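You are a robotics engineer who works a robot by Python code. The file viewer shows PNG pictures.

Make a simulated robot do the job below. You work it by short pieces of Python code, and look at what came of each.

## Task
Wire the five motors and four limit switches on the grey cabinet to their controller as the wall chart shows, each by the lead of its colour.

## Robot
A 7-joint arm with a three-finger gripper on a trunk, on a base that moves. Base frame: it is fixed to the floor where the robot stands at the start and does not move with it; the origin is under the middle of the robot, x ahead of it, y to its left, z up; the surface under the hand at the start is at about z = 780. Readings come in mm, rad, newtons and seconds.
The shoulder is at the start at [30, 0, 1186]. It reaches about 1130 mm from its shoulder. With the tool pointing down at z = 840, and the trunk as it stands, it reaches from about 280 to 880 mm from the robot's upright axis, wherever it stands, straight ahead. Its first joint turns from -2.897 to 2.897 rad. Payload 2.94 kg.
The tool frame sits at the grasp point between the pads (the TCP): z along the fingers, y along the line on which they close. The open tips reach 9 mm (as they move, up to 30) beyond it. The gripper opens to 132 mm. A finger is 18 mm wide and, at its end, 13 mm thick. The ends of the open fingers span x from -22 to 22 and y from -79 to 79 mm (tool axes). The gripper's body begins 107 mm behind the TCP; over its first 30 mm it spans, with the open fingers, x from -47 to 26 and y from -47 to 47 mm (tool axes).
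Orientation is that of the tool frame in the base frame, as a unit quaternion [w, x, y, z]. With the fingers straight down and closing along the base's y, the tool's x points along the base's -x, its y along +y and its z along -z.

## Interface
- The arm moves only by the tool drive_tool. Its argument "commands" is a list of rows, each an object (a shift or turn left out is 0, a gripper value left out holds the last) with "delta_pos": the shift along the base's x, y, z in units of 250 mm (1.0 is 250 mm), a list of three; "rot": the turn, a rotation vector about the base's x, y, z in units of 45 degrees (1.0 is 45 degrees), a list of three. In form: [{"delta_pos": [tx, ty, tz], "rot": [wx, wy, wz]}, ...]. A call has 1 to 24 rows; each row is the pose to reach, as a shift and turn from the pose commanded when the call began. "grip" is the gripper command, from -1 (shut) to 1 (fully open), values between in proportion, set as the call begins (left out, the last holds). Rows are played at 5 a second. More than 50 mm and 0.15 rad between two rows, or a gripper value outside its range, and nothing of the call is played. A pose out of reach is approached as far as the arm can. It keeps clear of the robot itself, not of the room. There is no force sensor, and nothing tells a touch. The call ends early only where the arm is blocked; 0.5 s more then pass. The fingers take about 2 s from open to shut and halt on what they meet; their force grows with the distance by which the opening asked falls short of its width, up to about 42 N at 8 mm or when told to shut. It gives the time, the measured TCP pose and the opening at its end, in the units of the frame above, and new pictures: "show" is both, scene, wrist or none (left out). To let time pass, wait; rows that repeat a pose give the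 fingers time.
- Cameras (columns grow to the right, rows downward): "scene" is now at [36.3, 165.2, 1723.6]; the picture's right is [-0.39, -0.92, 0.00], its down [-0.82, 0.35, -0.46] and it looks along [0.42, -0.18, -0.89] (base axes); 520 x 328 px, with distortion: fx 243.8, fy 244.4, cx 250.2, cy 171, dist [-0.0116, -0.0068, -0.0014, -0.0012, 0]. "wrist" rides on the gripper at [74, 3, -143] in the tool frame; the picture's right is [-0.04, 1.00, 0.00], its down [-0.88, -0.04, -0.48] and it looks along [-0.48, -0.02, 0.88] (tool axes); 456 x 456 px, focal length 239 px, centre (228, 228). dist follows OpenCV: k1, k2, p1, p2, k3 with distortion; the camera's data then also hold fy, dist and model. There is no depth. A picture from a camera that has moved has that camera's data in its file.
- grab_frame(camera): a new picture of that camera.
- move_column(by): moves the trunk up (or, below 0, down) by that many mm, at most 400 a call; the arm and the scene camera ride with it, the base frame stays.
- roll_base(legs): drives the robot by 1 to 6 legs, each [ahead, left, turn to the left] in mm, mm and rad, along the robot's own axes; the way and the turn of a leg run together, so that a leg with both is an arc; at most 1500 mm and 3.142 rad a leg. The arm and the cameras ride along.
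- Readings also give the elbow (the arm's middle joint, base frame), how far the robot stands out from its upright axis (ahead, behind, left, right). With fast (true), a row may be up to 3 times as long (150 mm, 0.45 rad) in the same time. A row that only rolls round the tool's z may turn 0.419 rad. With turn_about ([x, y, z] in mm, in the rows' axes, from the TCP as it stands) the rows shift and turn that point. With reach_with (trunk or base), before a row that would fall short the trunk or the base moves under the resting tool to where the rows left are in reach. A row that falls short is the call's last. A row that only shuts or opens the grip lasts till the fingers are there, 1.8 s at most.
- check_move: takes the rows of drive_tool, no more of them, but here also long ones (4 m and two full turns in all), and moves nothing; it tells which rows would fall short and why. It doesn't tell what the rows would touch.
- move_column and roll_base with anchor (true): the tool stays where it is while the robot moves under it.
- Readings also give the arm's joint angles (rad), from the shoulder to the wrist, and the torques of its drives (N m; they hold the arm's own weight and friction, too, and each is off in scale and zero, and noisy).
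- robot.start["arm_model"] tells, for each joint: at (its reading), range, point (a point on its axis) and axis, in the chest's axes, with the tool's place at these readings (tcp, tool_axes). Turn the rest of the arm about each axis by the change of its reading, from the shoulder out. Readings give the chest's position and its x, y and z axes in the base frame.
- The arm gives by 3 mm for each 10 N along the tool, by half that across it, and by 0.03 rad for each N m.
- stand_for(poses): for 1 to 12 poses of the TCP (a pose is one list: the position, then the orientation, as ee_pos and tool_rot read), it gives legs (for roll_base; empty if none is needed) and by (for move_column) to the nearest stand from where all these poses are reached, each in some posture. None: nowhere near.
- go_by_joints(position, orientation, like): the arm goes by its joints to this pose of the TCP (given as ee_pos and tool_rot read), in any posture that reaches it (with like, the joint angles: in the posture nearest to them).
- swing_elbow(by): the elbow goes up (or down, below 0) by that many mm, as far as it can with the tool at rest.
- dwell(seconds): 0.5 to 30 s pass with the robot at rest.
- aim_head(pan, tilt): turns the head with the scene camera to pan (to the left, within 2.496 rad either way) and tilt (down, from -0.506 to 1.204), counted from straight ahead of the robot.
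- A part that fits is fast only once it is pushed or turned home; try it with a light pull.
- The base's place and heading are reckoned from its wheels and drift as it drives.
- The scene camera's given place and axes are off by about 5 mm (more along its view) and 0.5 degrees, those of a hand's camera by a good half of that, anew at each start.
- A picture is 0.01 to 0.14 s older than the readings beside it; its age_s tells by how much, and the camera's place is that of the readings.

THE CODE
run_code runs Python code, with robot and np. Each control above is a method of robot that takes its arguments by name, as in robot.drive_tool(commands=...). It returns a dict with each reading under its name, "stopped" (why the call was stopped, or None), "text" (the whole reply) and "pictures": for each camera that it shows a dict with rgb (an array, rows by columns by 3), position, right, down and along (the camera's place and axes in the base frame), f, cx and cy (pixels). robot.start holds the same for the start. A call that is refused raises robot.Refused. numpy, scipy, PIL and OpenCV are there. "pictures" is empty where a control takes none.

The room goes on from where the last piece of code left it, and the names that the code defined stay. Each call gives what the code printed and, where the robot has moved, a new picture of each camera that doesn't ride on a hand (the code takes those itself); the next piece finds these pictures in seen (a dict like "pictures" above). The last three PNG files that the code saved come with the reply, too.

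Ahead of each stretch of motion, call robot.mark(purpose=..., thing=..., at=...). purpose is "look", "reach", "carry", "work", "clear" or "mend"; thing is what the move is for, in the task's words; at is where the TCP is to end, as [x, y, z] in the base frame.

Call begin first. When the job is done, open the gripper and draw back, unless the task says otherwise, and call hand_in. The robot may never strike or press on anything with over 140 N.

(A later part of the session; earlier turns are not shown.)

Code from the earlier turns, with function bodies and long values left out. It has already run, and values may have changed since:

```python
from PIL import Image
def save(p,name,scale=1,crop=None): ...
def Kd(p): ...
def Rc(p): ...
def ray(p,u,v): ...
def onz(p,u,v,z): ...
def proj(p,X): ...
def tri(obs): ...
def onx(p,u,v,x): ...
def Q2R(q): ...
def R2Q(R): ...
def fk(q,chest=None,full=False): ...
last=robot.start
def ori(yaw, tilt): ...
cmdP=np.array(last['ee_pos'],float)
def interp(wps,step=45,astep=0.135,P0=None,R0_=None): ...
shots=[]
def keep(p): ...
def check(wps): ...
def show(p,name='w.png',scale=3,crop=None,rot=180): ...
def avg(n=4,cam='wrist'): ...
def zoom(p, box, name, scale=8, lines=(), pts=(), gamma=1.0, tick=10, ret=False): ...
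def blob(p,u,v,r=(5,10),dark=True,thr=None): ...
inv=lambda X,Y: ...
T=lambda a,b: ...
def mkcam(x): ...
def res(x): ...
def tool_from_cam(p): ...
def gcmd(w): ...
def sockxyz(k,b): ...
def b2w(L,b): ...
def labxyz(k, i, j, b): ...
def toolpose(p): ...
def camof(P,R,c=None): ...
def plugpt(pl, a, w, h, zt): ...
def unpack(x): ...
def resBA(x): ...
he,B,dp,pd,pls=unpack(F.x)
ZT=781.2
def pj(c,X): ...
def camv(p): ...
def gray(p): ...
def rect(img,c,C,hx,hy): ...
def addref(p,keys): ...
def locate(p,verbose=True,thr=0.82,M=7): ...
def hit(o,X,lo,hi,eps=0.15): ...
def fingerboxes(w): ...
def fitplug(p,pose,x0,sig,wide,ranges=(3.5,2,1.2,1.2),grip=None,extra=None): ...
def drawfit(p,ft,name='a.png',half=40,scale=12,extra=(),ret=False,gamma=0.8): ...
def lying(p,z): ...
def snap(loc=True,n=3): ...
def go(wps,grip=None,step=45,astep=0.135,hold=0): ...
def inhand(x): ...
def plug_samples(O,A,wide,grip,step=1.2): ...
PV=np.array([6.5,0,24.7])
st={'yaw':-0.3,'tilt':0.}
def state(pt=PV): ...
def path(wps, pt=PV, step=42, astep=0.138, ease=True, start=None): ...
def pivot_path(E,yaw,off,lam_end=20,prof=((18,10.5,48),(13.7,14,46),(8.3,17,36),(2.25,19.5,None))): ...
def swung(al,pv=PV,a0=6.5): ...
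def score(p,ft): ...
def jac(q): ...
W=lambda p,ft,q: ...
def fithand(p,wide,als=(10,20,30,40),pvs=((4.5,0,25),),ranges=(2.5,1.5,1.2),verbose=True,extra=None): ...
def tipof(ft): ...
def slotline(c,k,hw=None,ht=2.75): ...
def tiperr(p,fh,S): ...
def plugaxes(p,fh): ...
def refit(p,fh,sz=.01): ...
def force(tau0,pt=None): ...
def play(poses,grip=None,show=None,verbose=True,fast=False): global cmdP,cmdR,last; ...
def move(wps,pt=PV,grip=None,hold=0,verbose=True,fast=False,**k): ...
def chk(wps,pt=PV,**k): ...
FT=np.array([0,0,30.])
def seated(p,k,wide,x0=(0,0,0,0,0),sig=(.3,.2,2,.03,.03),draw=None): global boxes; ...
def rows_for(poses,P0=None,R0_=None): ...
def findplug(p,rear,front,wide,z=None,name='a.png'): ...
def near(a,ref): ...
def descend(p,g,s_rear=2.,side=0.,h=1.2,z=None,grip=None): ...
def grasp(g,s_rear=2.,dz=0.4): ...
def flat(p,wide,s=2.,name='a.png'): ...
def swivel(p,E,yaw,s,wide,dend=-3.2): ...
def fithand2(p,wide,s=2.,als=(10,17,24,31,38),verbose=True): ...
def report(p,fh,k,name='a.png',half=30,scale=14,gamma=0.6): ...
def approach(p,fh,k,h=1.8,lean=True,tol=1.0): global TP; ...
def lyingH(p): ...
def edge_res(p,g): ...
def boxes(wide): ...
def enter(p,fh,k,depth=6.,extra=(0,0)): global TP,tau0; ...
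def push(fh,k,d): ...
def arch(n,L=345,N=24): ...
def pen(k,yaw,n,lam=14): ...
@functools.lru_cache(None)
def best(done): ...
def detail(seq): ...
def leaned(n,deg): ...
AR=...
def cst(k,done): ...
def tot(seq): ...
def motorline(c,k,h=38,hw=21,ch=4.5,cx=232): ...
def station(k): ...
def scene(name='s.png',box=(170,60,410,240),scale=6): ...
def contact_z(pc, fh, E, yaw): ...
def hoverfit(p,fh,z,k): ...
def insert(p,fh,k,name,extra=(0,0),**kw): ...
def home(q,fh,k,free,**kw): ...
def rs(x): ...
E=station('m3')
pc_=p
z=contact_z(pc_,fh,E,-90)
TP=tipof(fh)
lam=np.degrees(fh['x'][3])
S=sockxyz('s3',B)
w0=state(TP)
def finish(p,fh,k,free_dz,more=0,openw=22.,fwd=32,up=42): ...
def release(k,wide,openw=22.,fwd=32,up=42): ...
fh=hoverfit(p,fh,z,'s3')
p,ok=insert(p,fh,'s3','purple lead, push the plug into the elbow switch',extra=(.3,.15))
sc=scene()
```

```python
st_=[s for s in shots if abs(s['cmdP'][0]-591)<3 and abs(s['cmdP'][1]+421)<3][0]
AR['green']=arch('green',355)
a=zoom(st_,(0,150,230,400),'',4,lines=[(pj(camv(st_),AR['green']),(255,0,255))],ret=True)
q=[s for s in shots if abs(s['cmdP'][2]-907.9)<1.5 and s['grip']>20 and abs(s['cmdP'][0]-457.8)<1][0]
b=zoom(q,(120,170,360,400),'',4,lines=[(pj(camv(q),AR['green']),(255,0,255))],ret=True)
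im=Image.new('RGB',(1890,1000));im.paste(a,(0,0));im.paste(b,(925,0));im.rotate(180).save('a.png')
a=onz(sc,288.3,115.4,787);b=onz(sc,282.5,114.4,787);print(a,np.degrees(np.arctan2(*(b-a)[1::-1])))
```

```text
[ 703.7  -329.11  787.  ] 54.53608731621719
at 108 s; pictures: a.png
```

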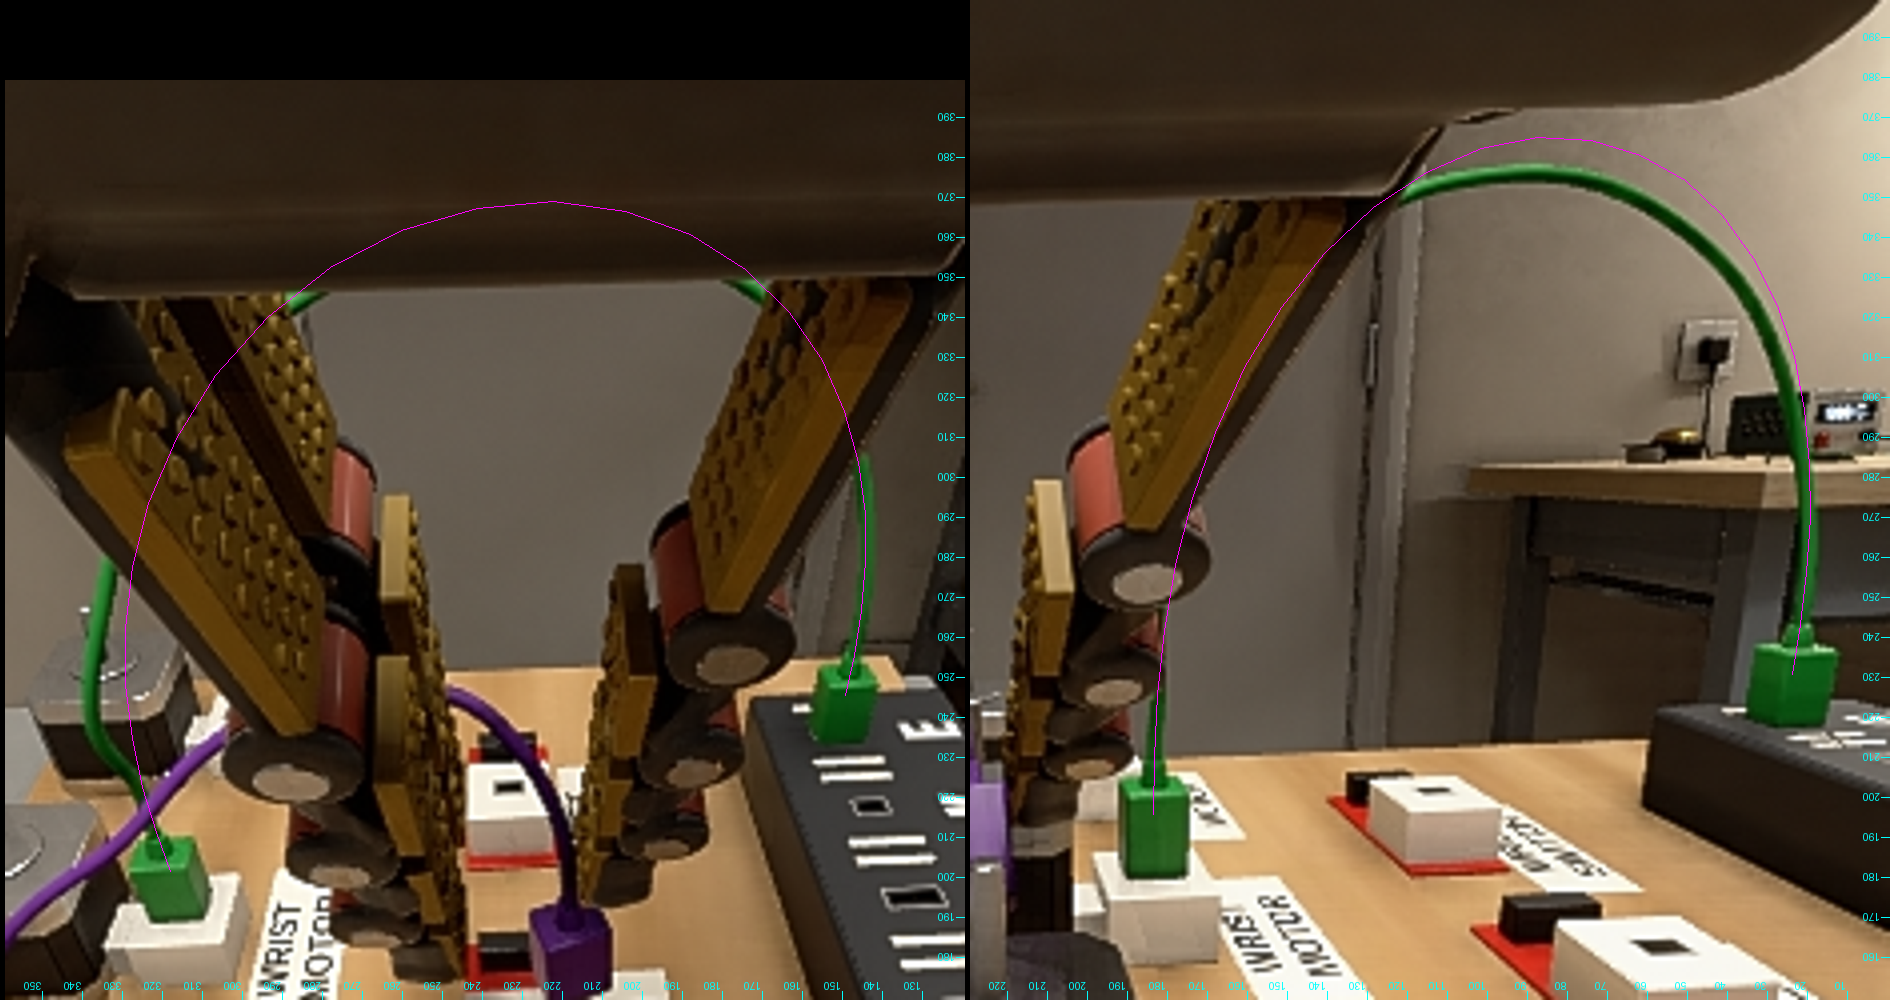

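```python
def toplug(rear,hd,via,name,z=None,openw=25):
    z=ZT if z is None else z
    yaw=near(hd-180,-90);a=np.array([np.cos(np.radians(hd)),np.sin(np.radians(hd))]);t=np.array(rear[:2])-3.5*a
    wp=via+[(t[0]+1.5,t[1],z+32,yaw,0)]
    if not chk(wp,FT): return None
    robot.mark(purpose='reach',thing=name,at=[t[0],t[1],z+31])
    move(wp,FT,grip=gcmd(openw));p=snap();show(p);return p
def autoplug(p,rear,hd,wide,z=None):
    z=ZT if z is None else z;best=None
    for dx in(-5,0,5):
      for dy in(-5,0,5):
        g=fitplug(p,lying(p,z),[rear[0]+dx,rear[1]+dy,np.radians(hd),0],np.array([4,4,.25,.7]),wide,ranges=(4,2.5,1.5,1.2))
        g['sc']=g['n']/len(g['pts'])/(g['rms']+.15)
        if best is None or g['sc']>best['sc']: best=g
    g=best;print('plug rear',g['x'][:2],'heading %.1f'%np.degrees(g['x'][2]),'dz %.1f'%g['x'][3],'rms %.2f'%g['rms'],g['n']);drawfit(p,g,'a.png',half=45,scale=9);return g
p=toplug((703.7,-329),54.5,[(540,-360,898,-100,12),(660,-338,885,-120,3)],'purple lead, second plug')
g=autoplug(p,(703.7,-329),54.5,False)
```

```text
9 rows: every row is in reach
t 110.3 pos [701.9, -333.3, 843.9] err [-1.27 -1.45  0.7 ] rot [0.05 0.15 0.17] grip 25.3 q [0.461, 0.935, 0.363, 0.995, -0.002, 0.843, 1.728] trunk -272.0
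located n 1 med px 0.00 P [ 701.17 -332.92  844.84] vs read [-0.1   0.14  0.11] [ 0.    0.01 -0.01] sd [1.31 0.72 0.92] vs cmd [-2.   -1.07  1.64] [-0.01  0.14  0.1 ]
plug rear [ 703.66 -324.22] heading 50.8 dz -0.3 rms 0.29 93
at 110 s; pictures: scene, w.png, a.png
```

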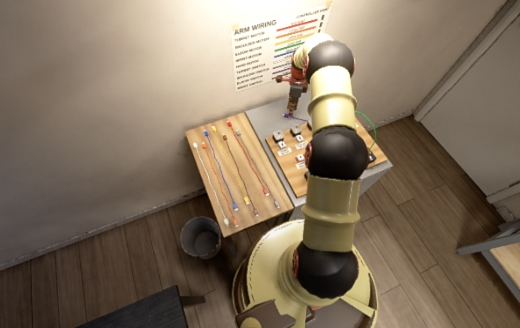

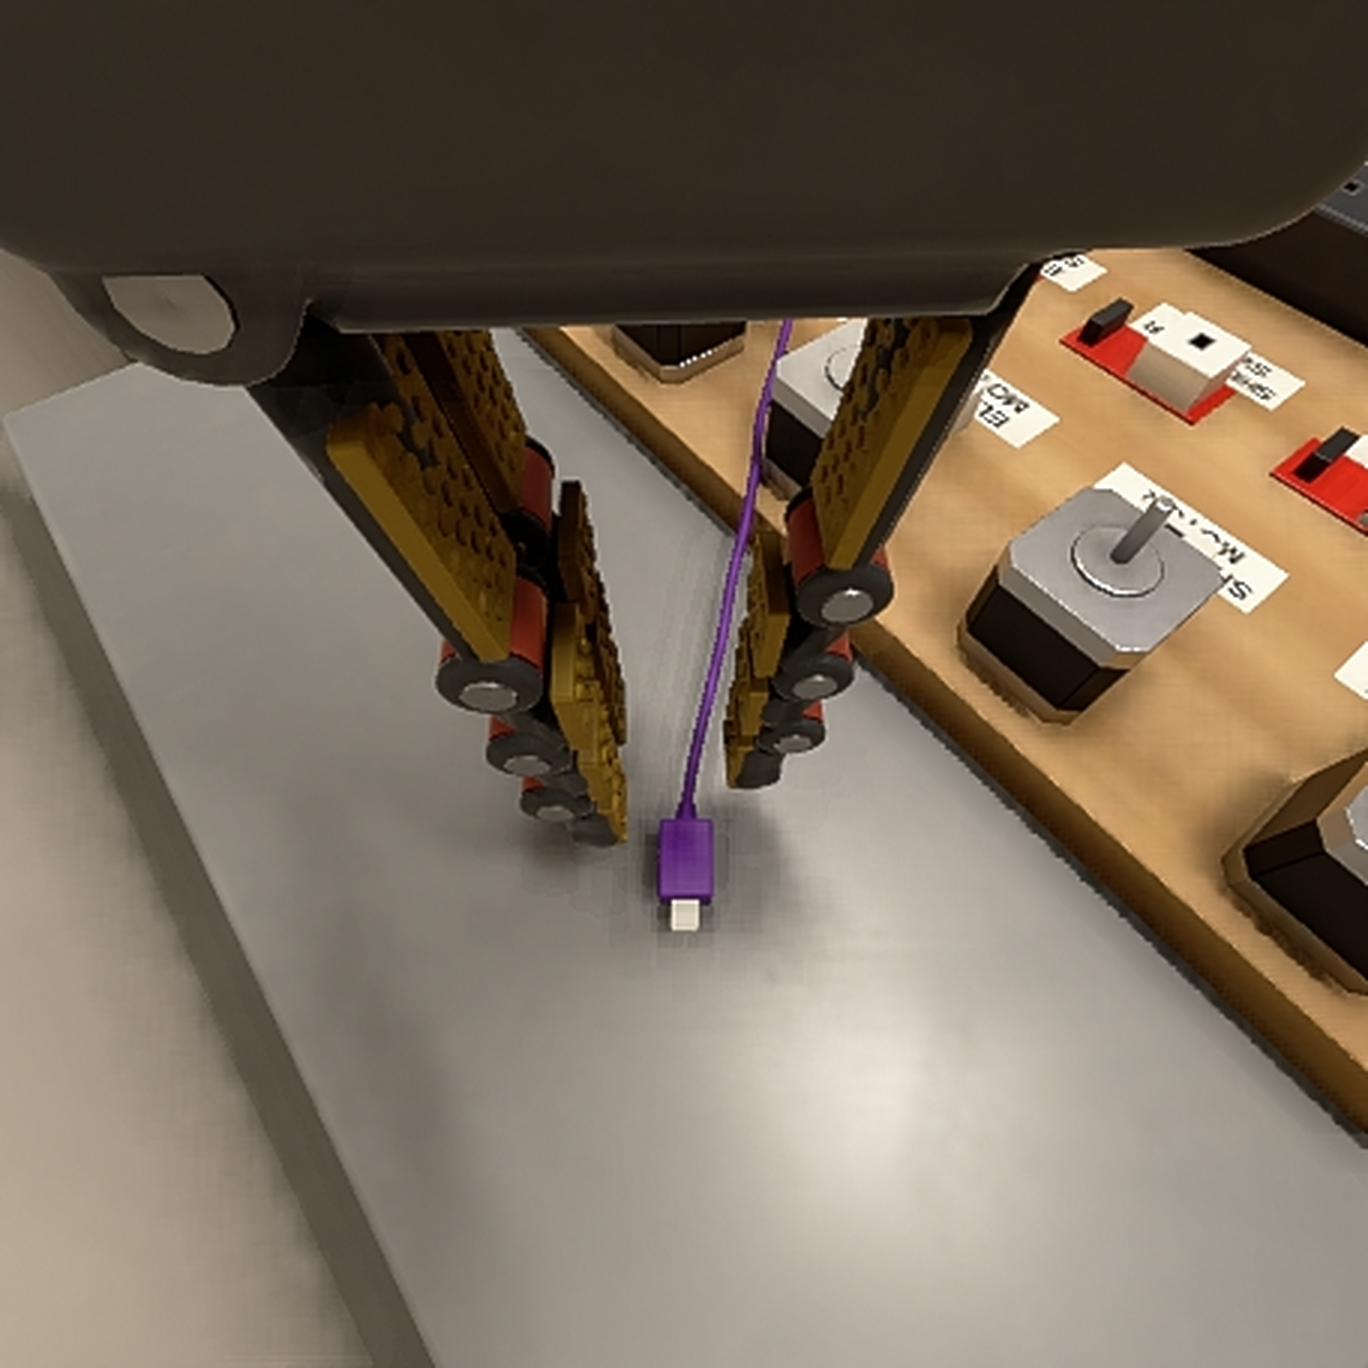

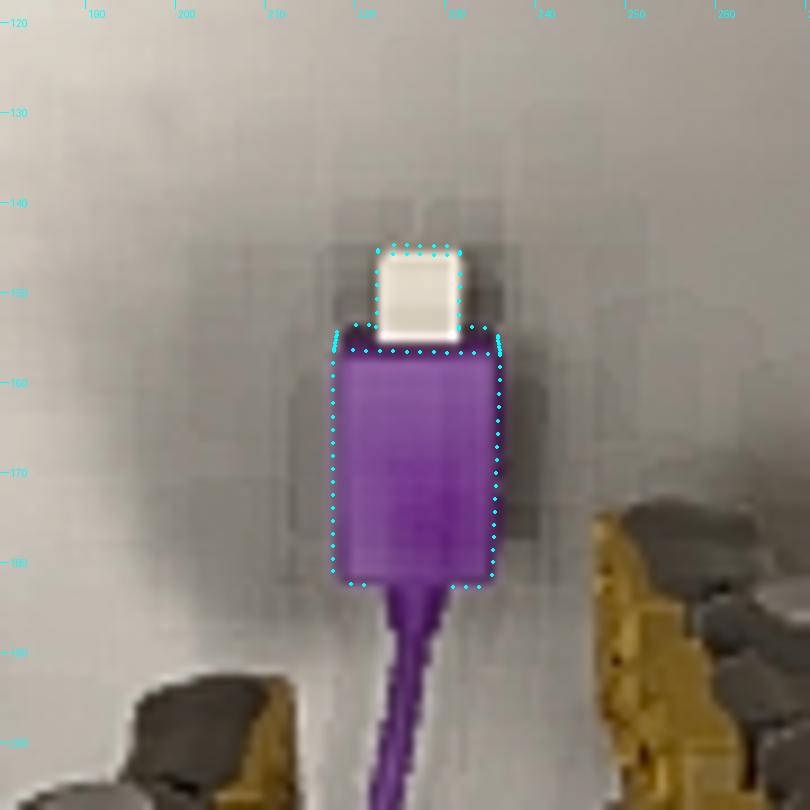

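```python
def tostation(E,via,name,wide,yaw=-90,s=3.5,**k):
    b=np.array([np.cos(np.radians(yaw)),np.sin(np.radians(yaw)),0]);q=np.array(E)+b*27+[1.5,0,0]
    wp=via+[list(q+[0,0,36])+[yaw,47],list(q+[0,0,9])+[yaw,48]]
    if not chk(wp): return None,None
    robot.mark(purpose='carry',thing=name,at=list(q-b*14+[0,0,33]))
    move(wp,**k);p=snap();show(p);fh=flat(p,wide,s);print('pivot at',p['Pv']+p['Rv'].apply(PV)-E);return p,fh
p,g=descend(p,g,s_rear=3.5,h=1.6)
grasp(g,3.5);assert 13<last['grip_width']<17
E=station('m2');w0=state()
p,fh=tostation(E,[w0+[-6,-5,35,0,0],(668,-345,915,-118,14),(615,-348,935,-98,36)],'purple lead, second plug toward port K',False)
```

```text
t 111.4 pos [702.6, -326.5, 812.1] err [-0.92 -0.65  0.94] rot [0.11 0.31 0.27] grip 25.3 q [0.454, 0.981, 0.374, 0.976, 0.0, 0.812, 1.798] trunk -272.0
no board patches; P [ 701.75 -324.79  812.78] vs cmd [-1.78  1.07  1.62]
in tool [ 2.92  1.62 26.39] yaw err 0.2 rms 0.31 tip height 1.6 [-1.41, -40.38, -25.57, -10.04, 0.03, 0.23, -0.02]
t 112.5 pos [703.6, -327.5, 812.2] err [-1.18 -0.62  0.64] rot [-0.1  -0.05  0.27] grip 14.8 q [0.454, 0.981, 0.374, 0.974, 0.002, 0.808, 1.794] trunk -272.0
12 rows: every row is in reach
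t 116.0 pos [590.5, -330.9, 875.2] err [0.18 0.42 3.26] rot [0.02 0.14 0.12] grip 14.9 q [0.234, 0.569, 0.77, 1.337, -1.372, 0.829, 2.51] trunk -272.0
located n 7 med px 0.11 P [ 589.58 -330.85  874.72] vs read [-1.32 -0.    0.1 ] [-0.08 -0.06 -0.01] sd [0.15 0.27 0.25] vs cmd [-0.74  0.47  2.78] [-0.02  0.05  0.11]
in hand [ 3.97  0.81 24.58] 89.7 rms 0.21
pivot at [  0.77 -26.54  11.79]
at 116 s; pictures: scene, b.png, w.png, a.png
```

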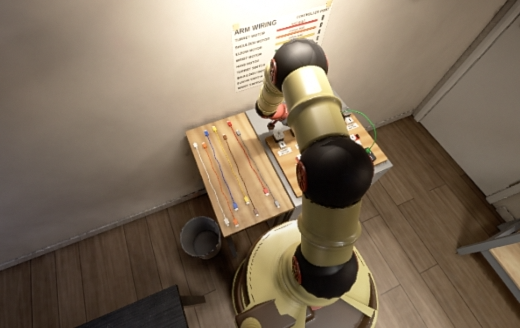

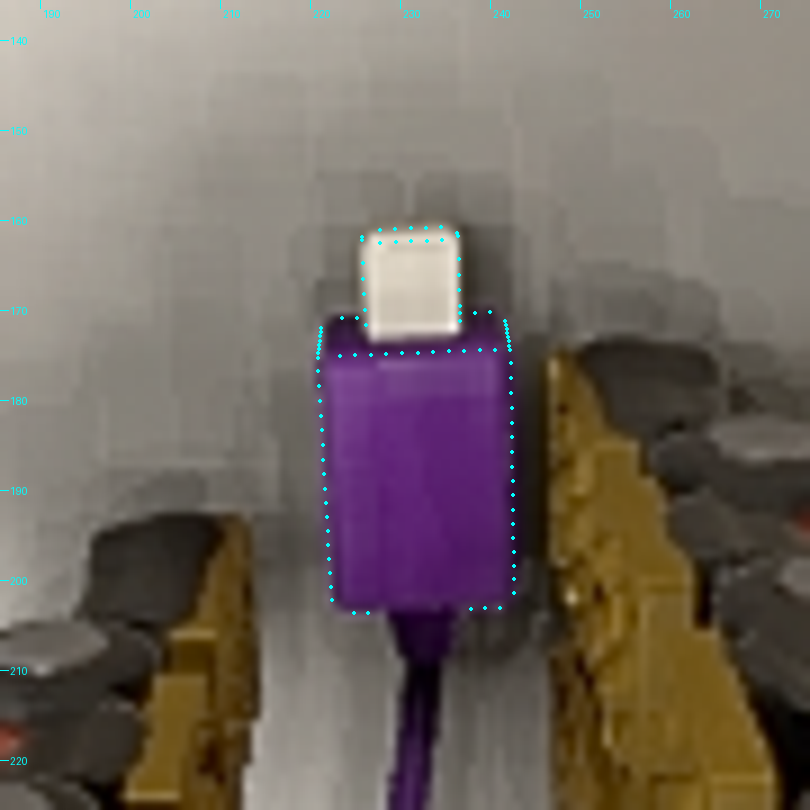

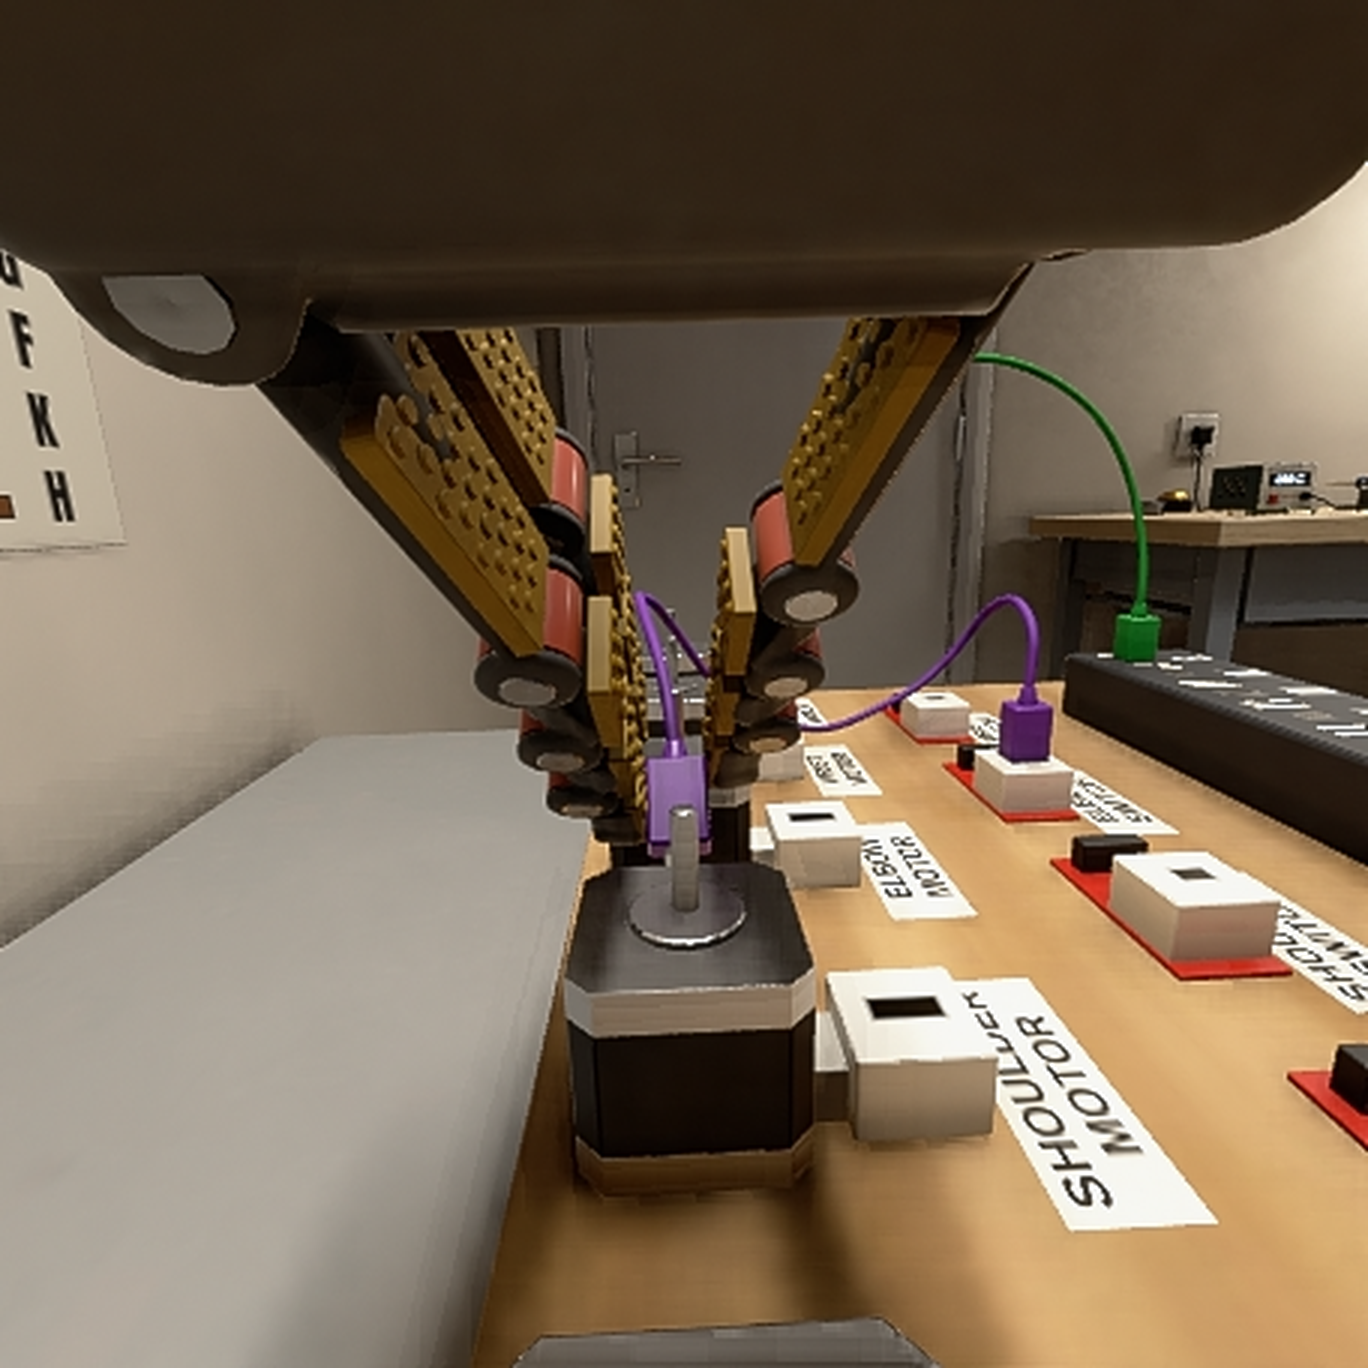

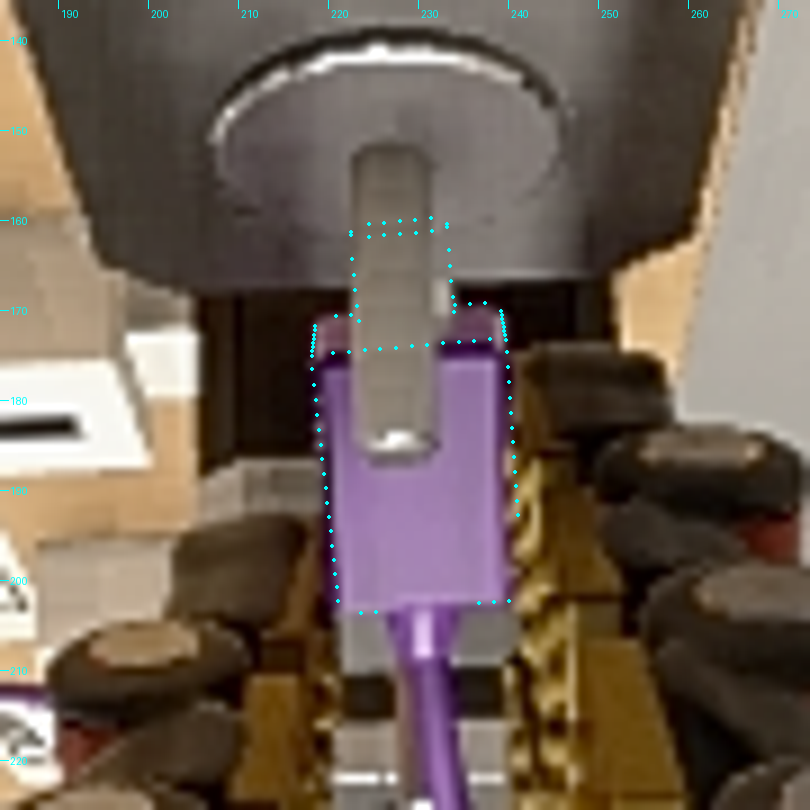

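```python
def tosocket(p,fh,E,k,via,name,yaw=-90,step=38,h=3.0):
    global TP,z,S
    z=contact_z(p,fh,E,st['yaw']);TP=tipof(fh);lam=np.degrees(fh['x'][3]);S=sockxyz(k,B);assert 8<lam<28,lam
    w0=state(TP);b=np.array([np.cos(np.radians(st['yaw'])),np.sin(np.radians(st['yaw'])),0]);lam-=1
    wp=[w0+np.r_[b*6+[0,0,12],0,0]]+[list(v[:3])+[v[3] if len(v)>3 else yaw,v[4] if len(v)>4 else lam] for v in via]+[(S[0]+1,S[1],S[2]+24,yaw+.1,lam),(S[0]+1,S[1],S[2]+h,yaw+.1,lam)]
    if not chk(wp,TP): return None,fh
    robot.mark(purpose='carry',thing=name,at=list(S-ori(yaw,lam).apply(TP)))
    move(wp,pt=TP,step=step);q=snap();show(q);return q,hoverfit(q,fh,z,k)
robot.mark(purpose='work',thing='purple lead, second plug: swivel it upright',at=[589,-314,888])
p,fh=swivel(p,E,-90,3.9,False,dend=-3.3)
p,fh=tosocket(p,fh,E,'K',[(570,-325,920),(505,-330,1010),(400,-370,1020),(342,-460,960)],'purple lead, second plug to port K')
sc=scene()
```

```text
t 118.9 pos [588.0, -315.2, 886.7] err [-0.82 -2.04  1.76] rot [-0.62  0.25  0.04] grip 14.9 q [0.375, 0.557, 0.529, 1.48, -0.689, 0.543, 1.785] trunk -272.0
located n 16 med px 0.07 P [ 588.56 -315.14  887.04] vs read [ 0.65 -0.38 -0.01] [-0.03 -0.01 -0.05] sd [0.18 0.23 0.46] vs cmd [-0.27 -1.98  2.1 ] [-0.66  0.14 -0.01]
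in hand [ 1.58  0.08 22.82] alpha 23.4 rms 0.27 [0.34 0.44 0.7  0.22]
tongue top root/tip (back,up) [(np.float64(0.2), np.float64(1.9)), (np.float64(-0.2), np.float64(-5.8))]
15 rows: every row is in reach
t 122.6 pos [356.8, -483.8, 892.4] err [-2.01 -0.7   0.93] rot [-0.14  0.06 -0.2 ] grip 14.9 q [0.862, 0.253, 0.833, 1.585, -1.007, 0.3, 1.656] trunk -272.0
located n 14 med px 0.06 P [ 358.08 -483.14  893.83] vs read [ 0.76 -0.32  0.97] [-0.01 -0.01 -0.  ] sd [0.1  0.11 0.22] vs cmd [-0.72 -0.03  2.36] [-0.06  0.05 -0.21]
[(22.8, 1.7, 2.32), (22.8, 1.7, 2.35), (22.9, 1.7, 2.35), (23.0, 1.6, 2.34), (24.2, 1.3, 2.03)] -> [ 1.67  0.21 22.93] 22.9
K tip err [ 0.23 -0.32  5.24] axis tilt [-1.61  0.38] yaw -0.6
at 123 s; pictures: scene, w.png, a.png, s.png
```

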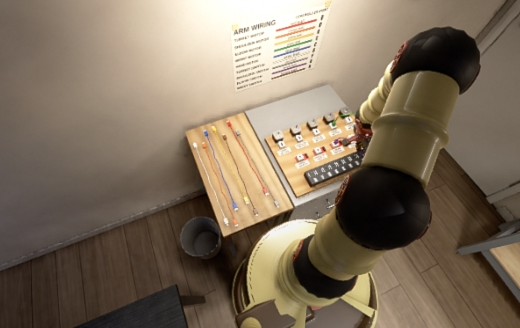

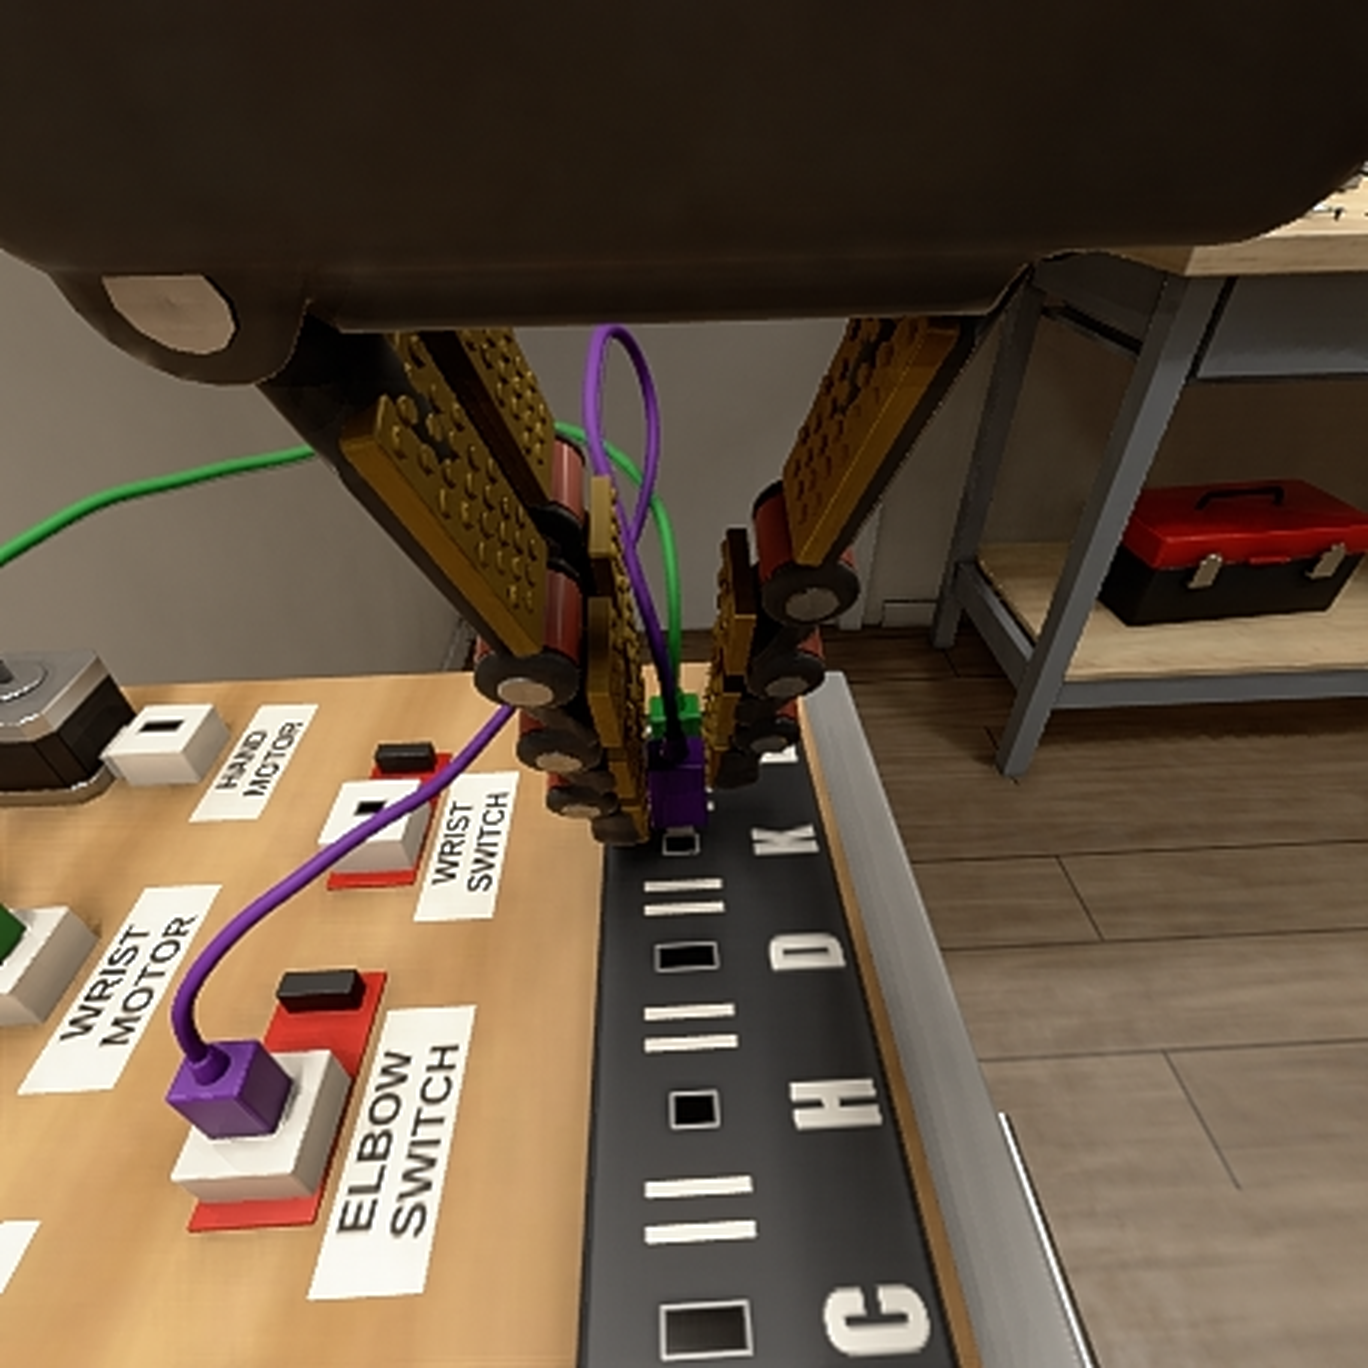

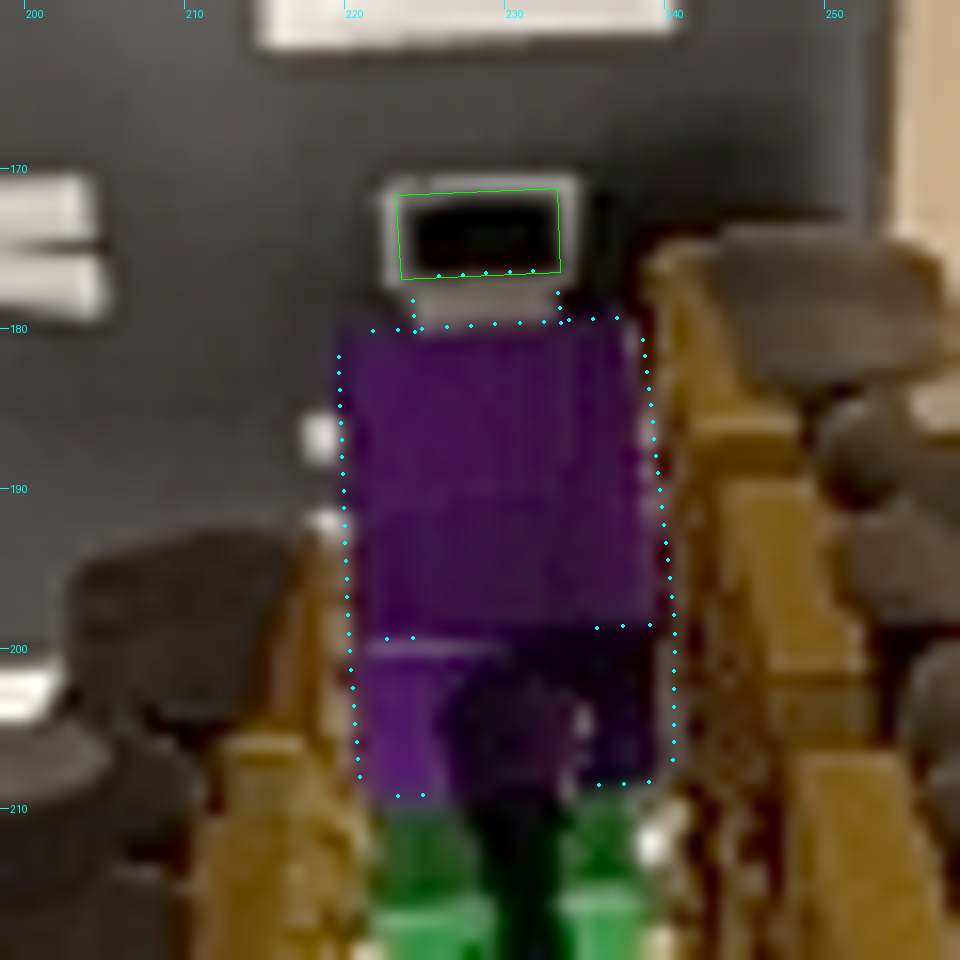

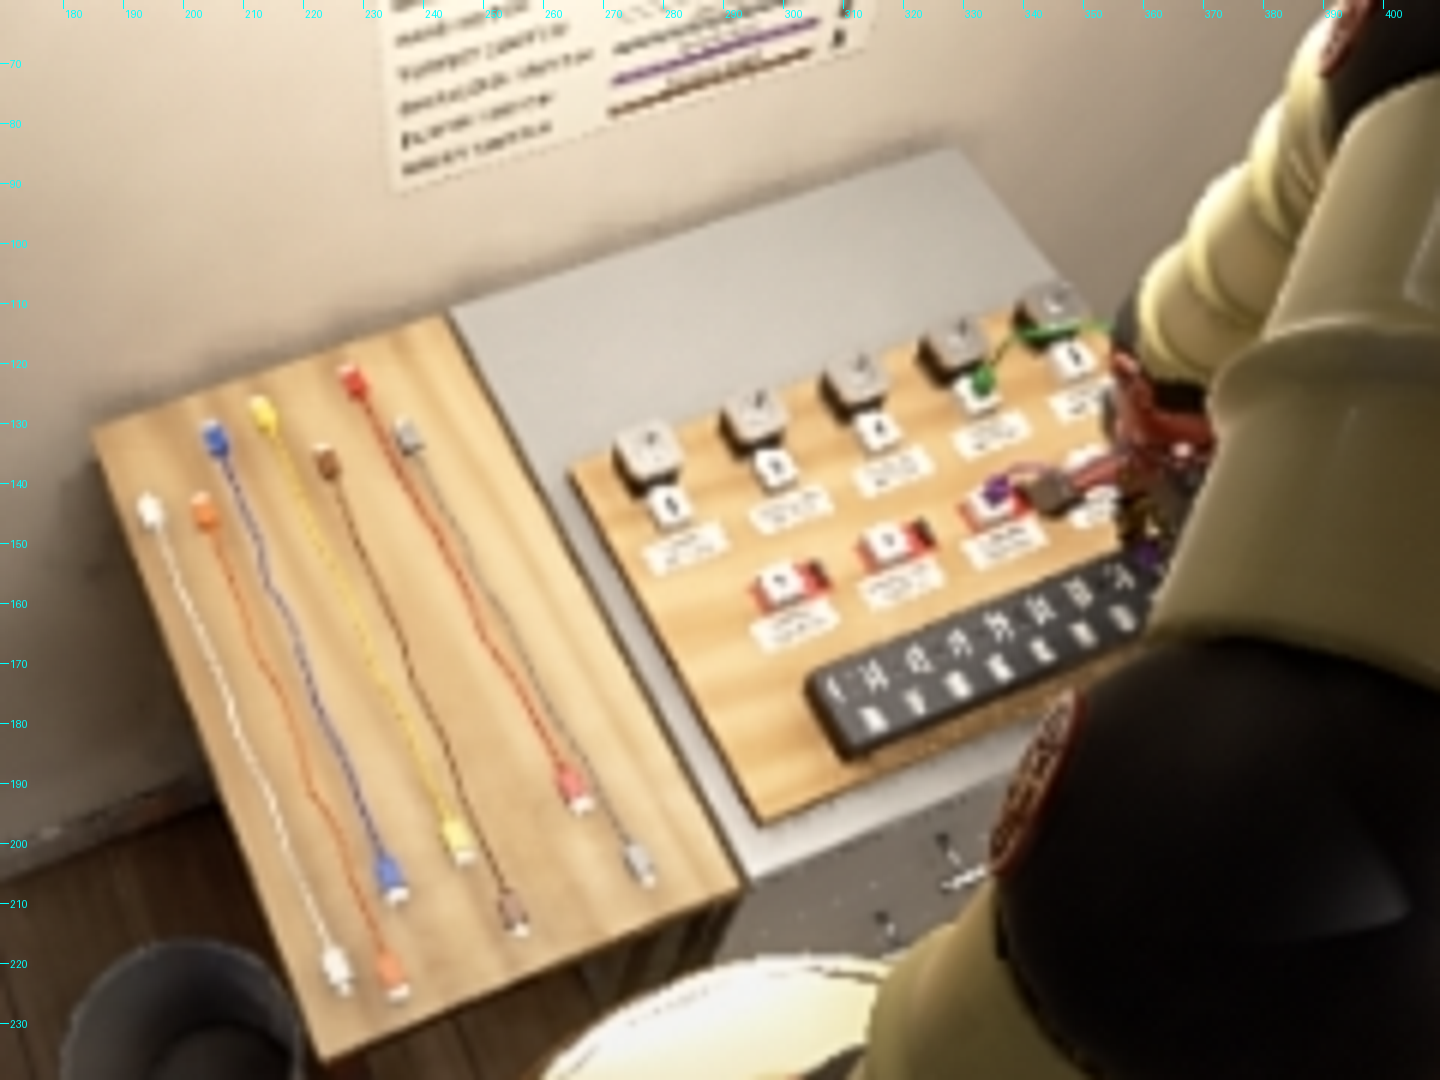

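```python
p=approach(p,fh,'K',h=1.7);fh=hoverfit(p,fh,z,'K')
```

```text
t 123.7 pos [357.9, -483.4, 890.3] err [-0.68 -0.62  2.37] rot [-0.06  0.14 -0.21] grip 14.9 q [0.862, 0.257, 0.838, 1.578, -1.011, 0.298, 1.662] trunk -272.0
located n 14 med px 0.07 P [ 358.32 -483.75  890.77] vs read [0.42 0.01 0.61] [-0.04 -0.05 -0.01] sd [0.1  0.11 0.21] vs cmd [-0.26 -0.97  2.84] [-0.05  0.06 -0.23]
[(22.4, 1.7, 2.39), (22.5, 1.7, 2.4), (22.6, 1.7, 2.4), (22.6, 1.7, 2.4), (22.7, 1.7, 2.4)] -> [ 1.68  0.26 22.93] 22.7
K tip err [ 1.04 -1.    2.16] axis tilt [-0.58  0.24] yaw -0.5
at 124 s; pictures: scene, a.png
```

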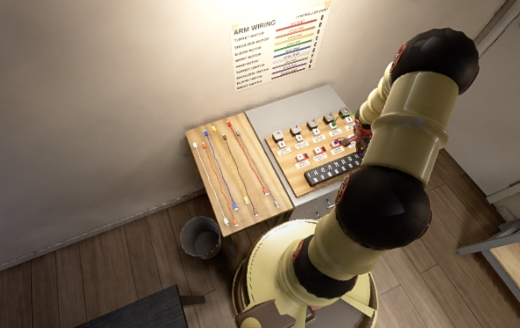

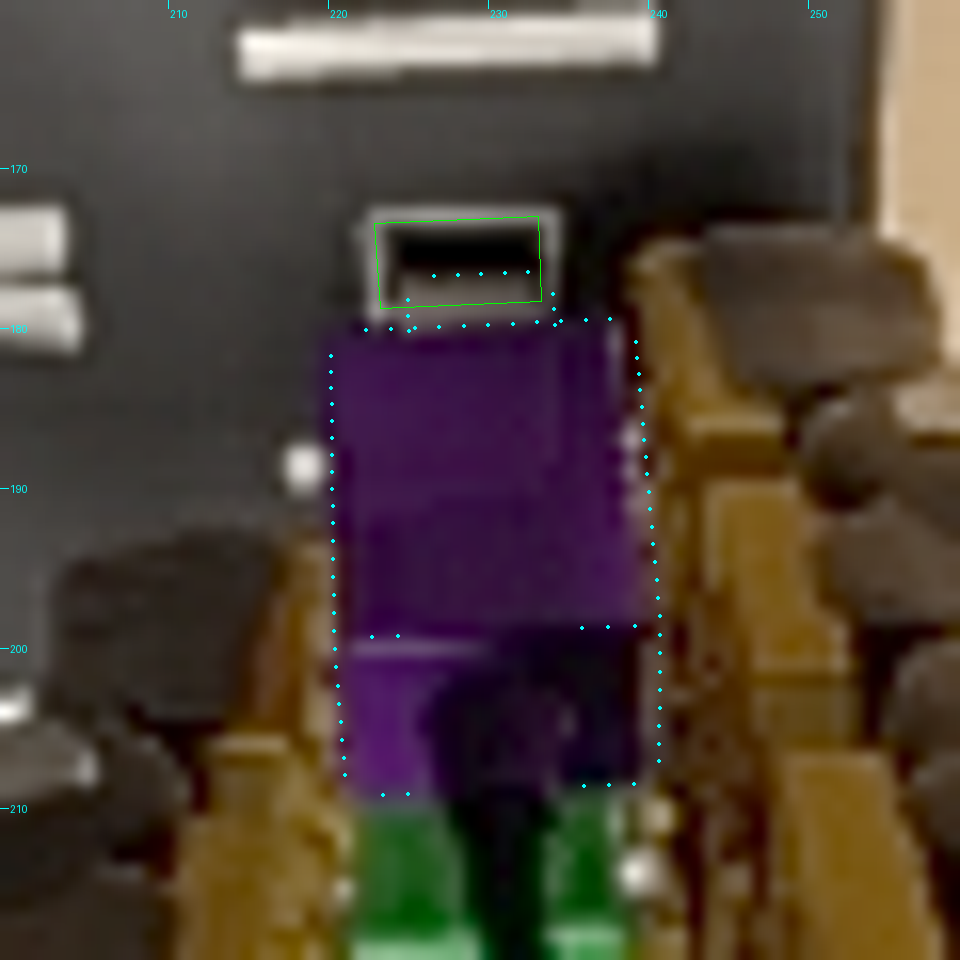

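```python
p,ok=insert(p,fh,'K','purple lead, push the plug into port K',extra=(.45,.1));print(ok)
```

```text
located n 14 med px 0.09 P [ 357.92 -482.56  885.6 ] vs read [ 0.58  0.15 -0.04] [-0.01 -0.04 -0.06] sd [0.09 0.11 0.22] vs cmd [-0.07 -0.88  6.33] [-0.25 -0.03 -0.15]
K tip err [ 0.73  0.01 -2.98] axis tilt [-0.5   0.03] yaw -0.4
F [-0.    2.05 10.26]
located n 14 med px 0.09 P [ 357.67 -482.21  881.52] vs read [-0.26 -0.23  0.66] [-0.05 -0.04 -0.1 ] sd [0.09 0.11 0.22] vs cmd [-0.32 -0.52 12.94] [-0.57 -0.13 -0.31]
K tip err [ 0.55  0.08 -7.03] axis tilt [-0.4  -0.28] yaw -0.5
F [-2.98  4.   23.99]
located n 14 med px 0.10 P [ 357.7  -482.4   881.53] vs read [ 0.08 -0.05 -0.15] [-0.06  0.01 -0.08] sd [0.09 0.11 0.22] vs cmd [-0.29 -0.71  1.35] [-0.26  0.01 -0.19]
K tip err [ 0.46  0.16 -7.05] axis tilt [-0.54  0.02] yaw -0.4
F [-0.08 -1.02  0.65]
t 130.4 pos [355.7, -441.9, 923.5] err [-2.22 -0.22  1.82] rot [-0.08 -0.   -0.1 ] grip 22.5 q [0.806, 0.126, 0.859, 1.672, -0.974, 0.328, 1.672] trunk -272.0
located n 17 med px 0.08 P [ 356.4  -442.58  923.87] vs read [ 0.13 -1.15  0.38] [-0.09 -0.   -0.06] sd [0.14 0.15 0.24] vs cmd [-1.52 -0.89  2.19] [-0.17 -0.03 -0.18]
K seat offset [-0.17 -0.01  0.25] tilt [0.41 1.15] sd [0.19 0.2  0.44] rms 0.25
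True
at 130 s; pictures: scene, a.png, b.png, w.png
```

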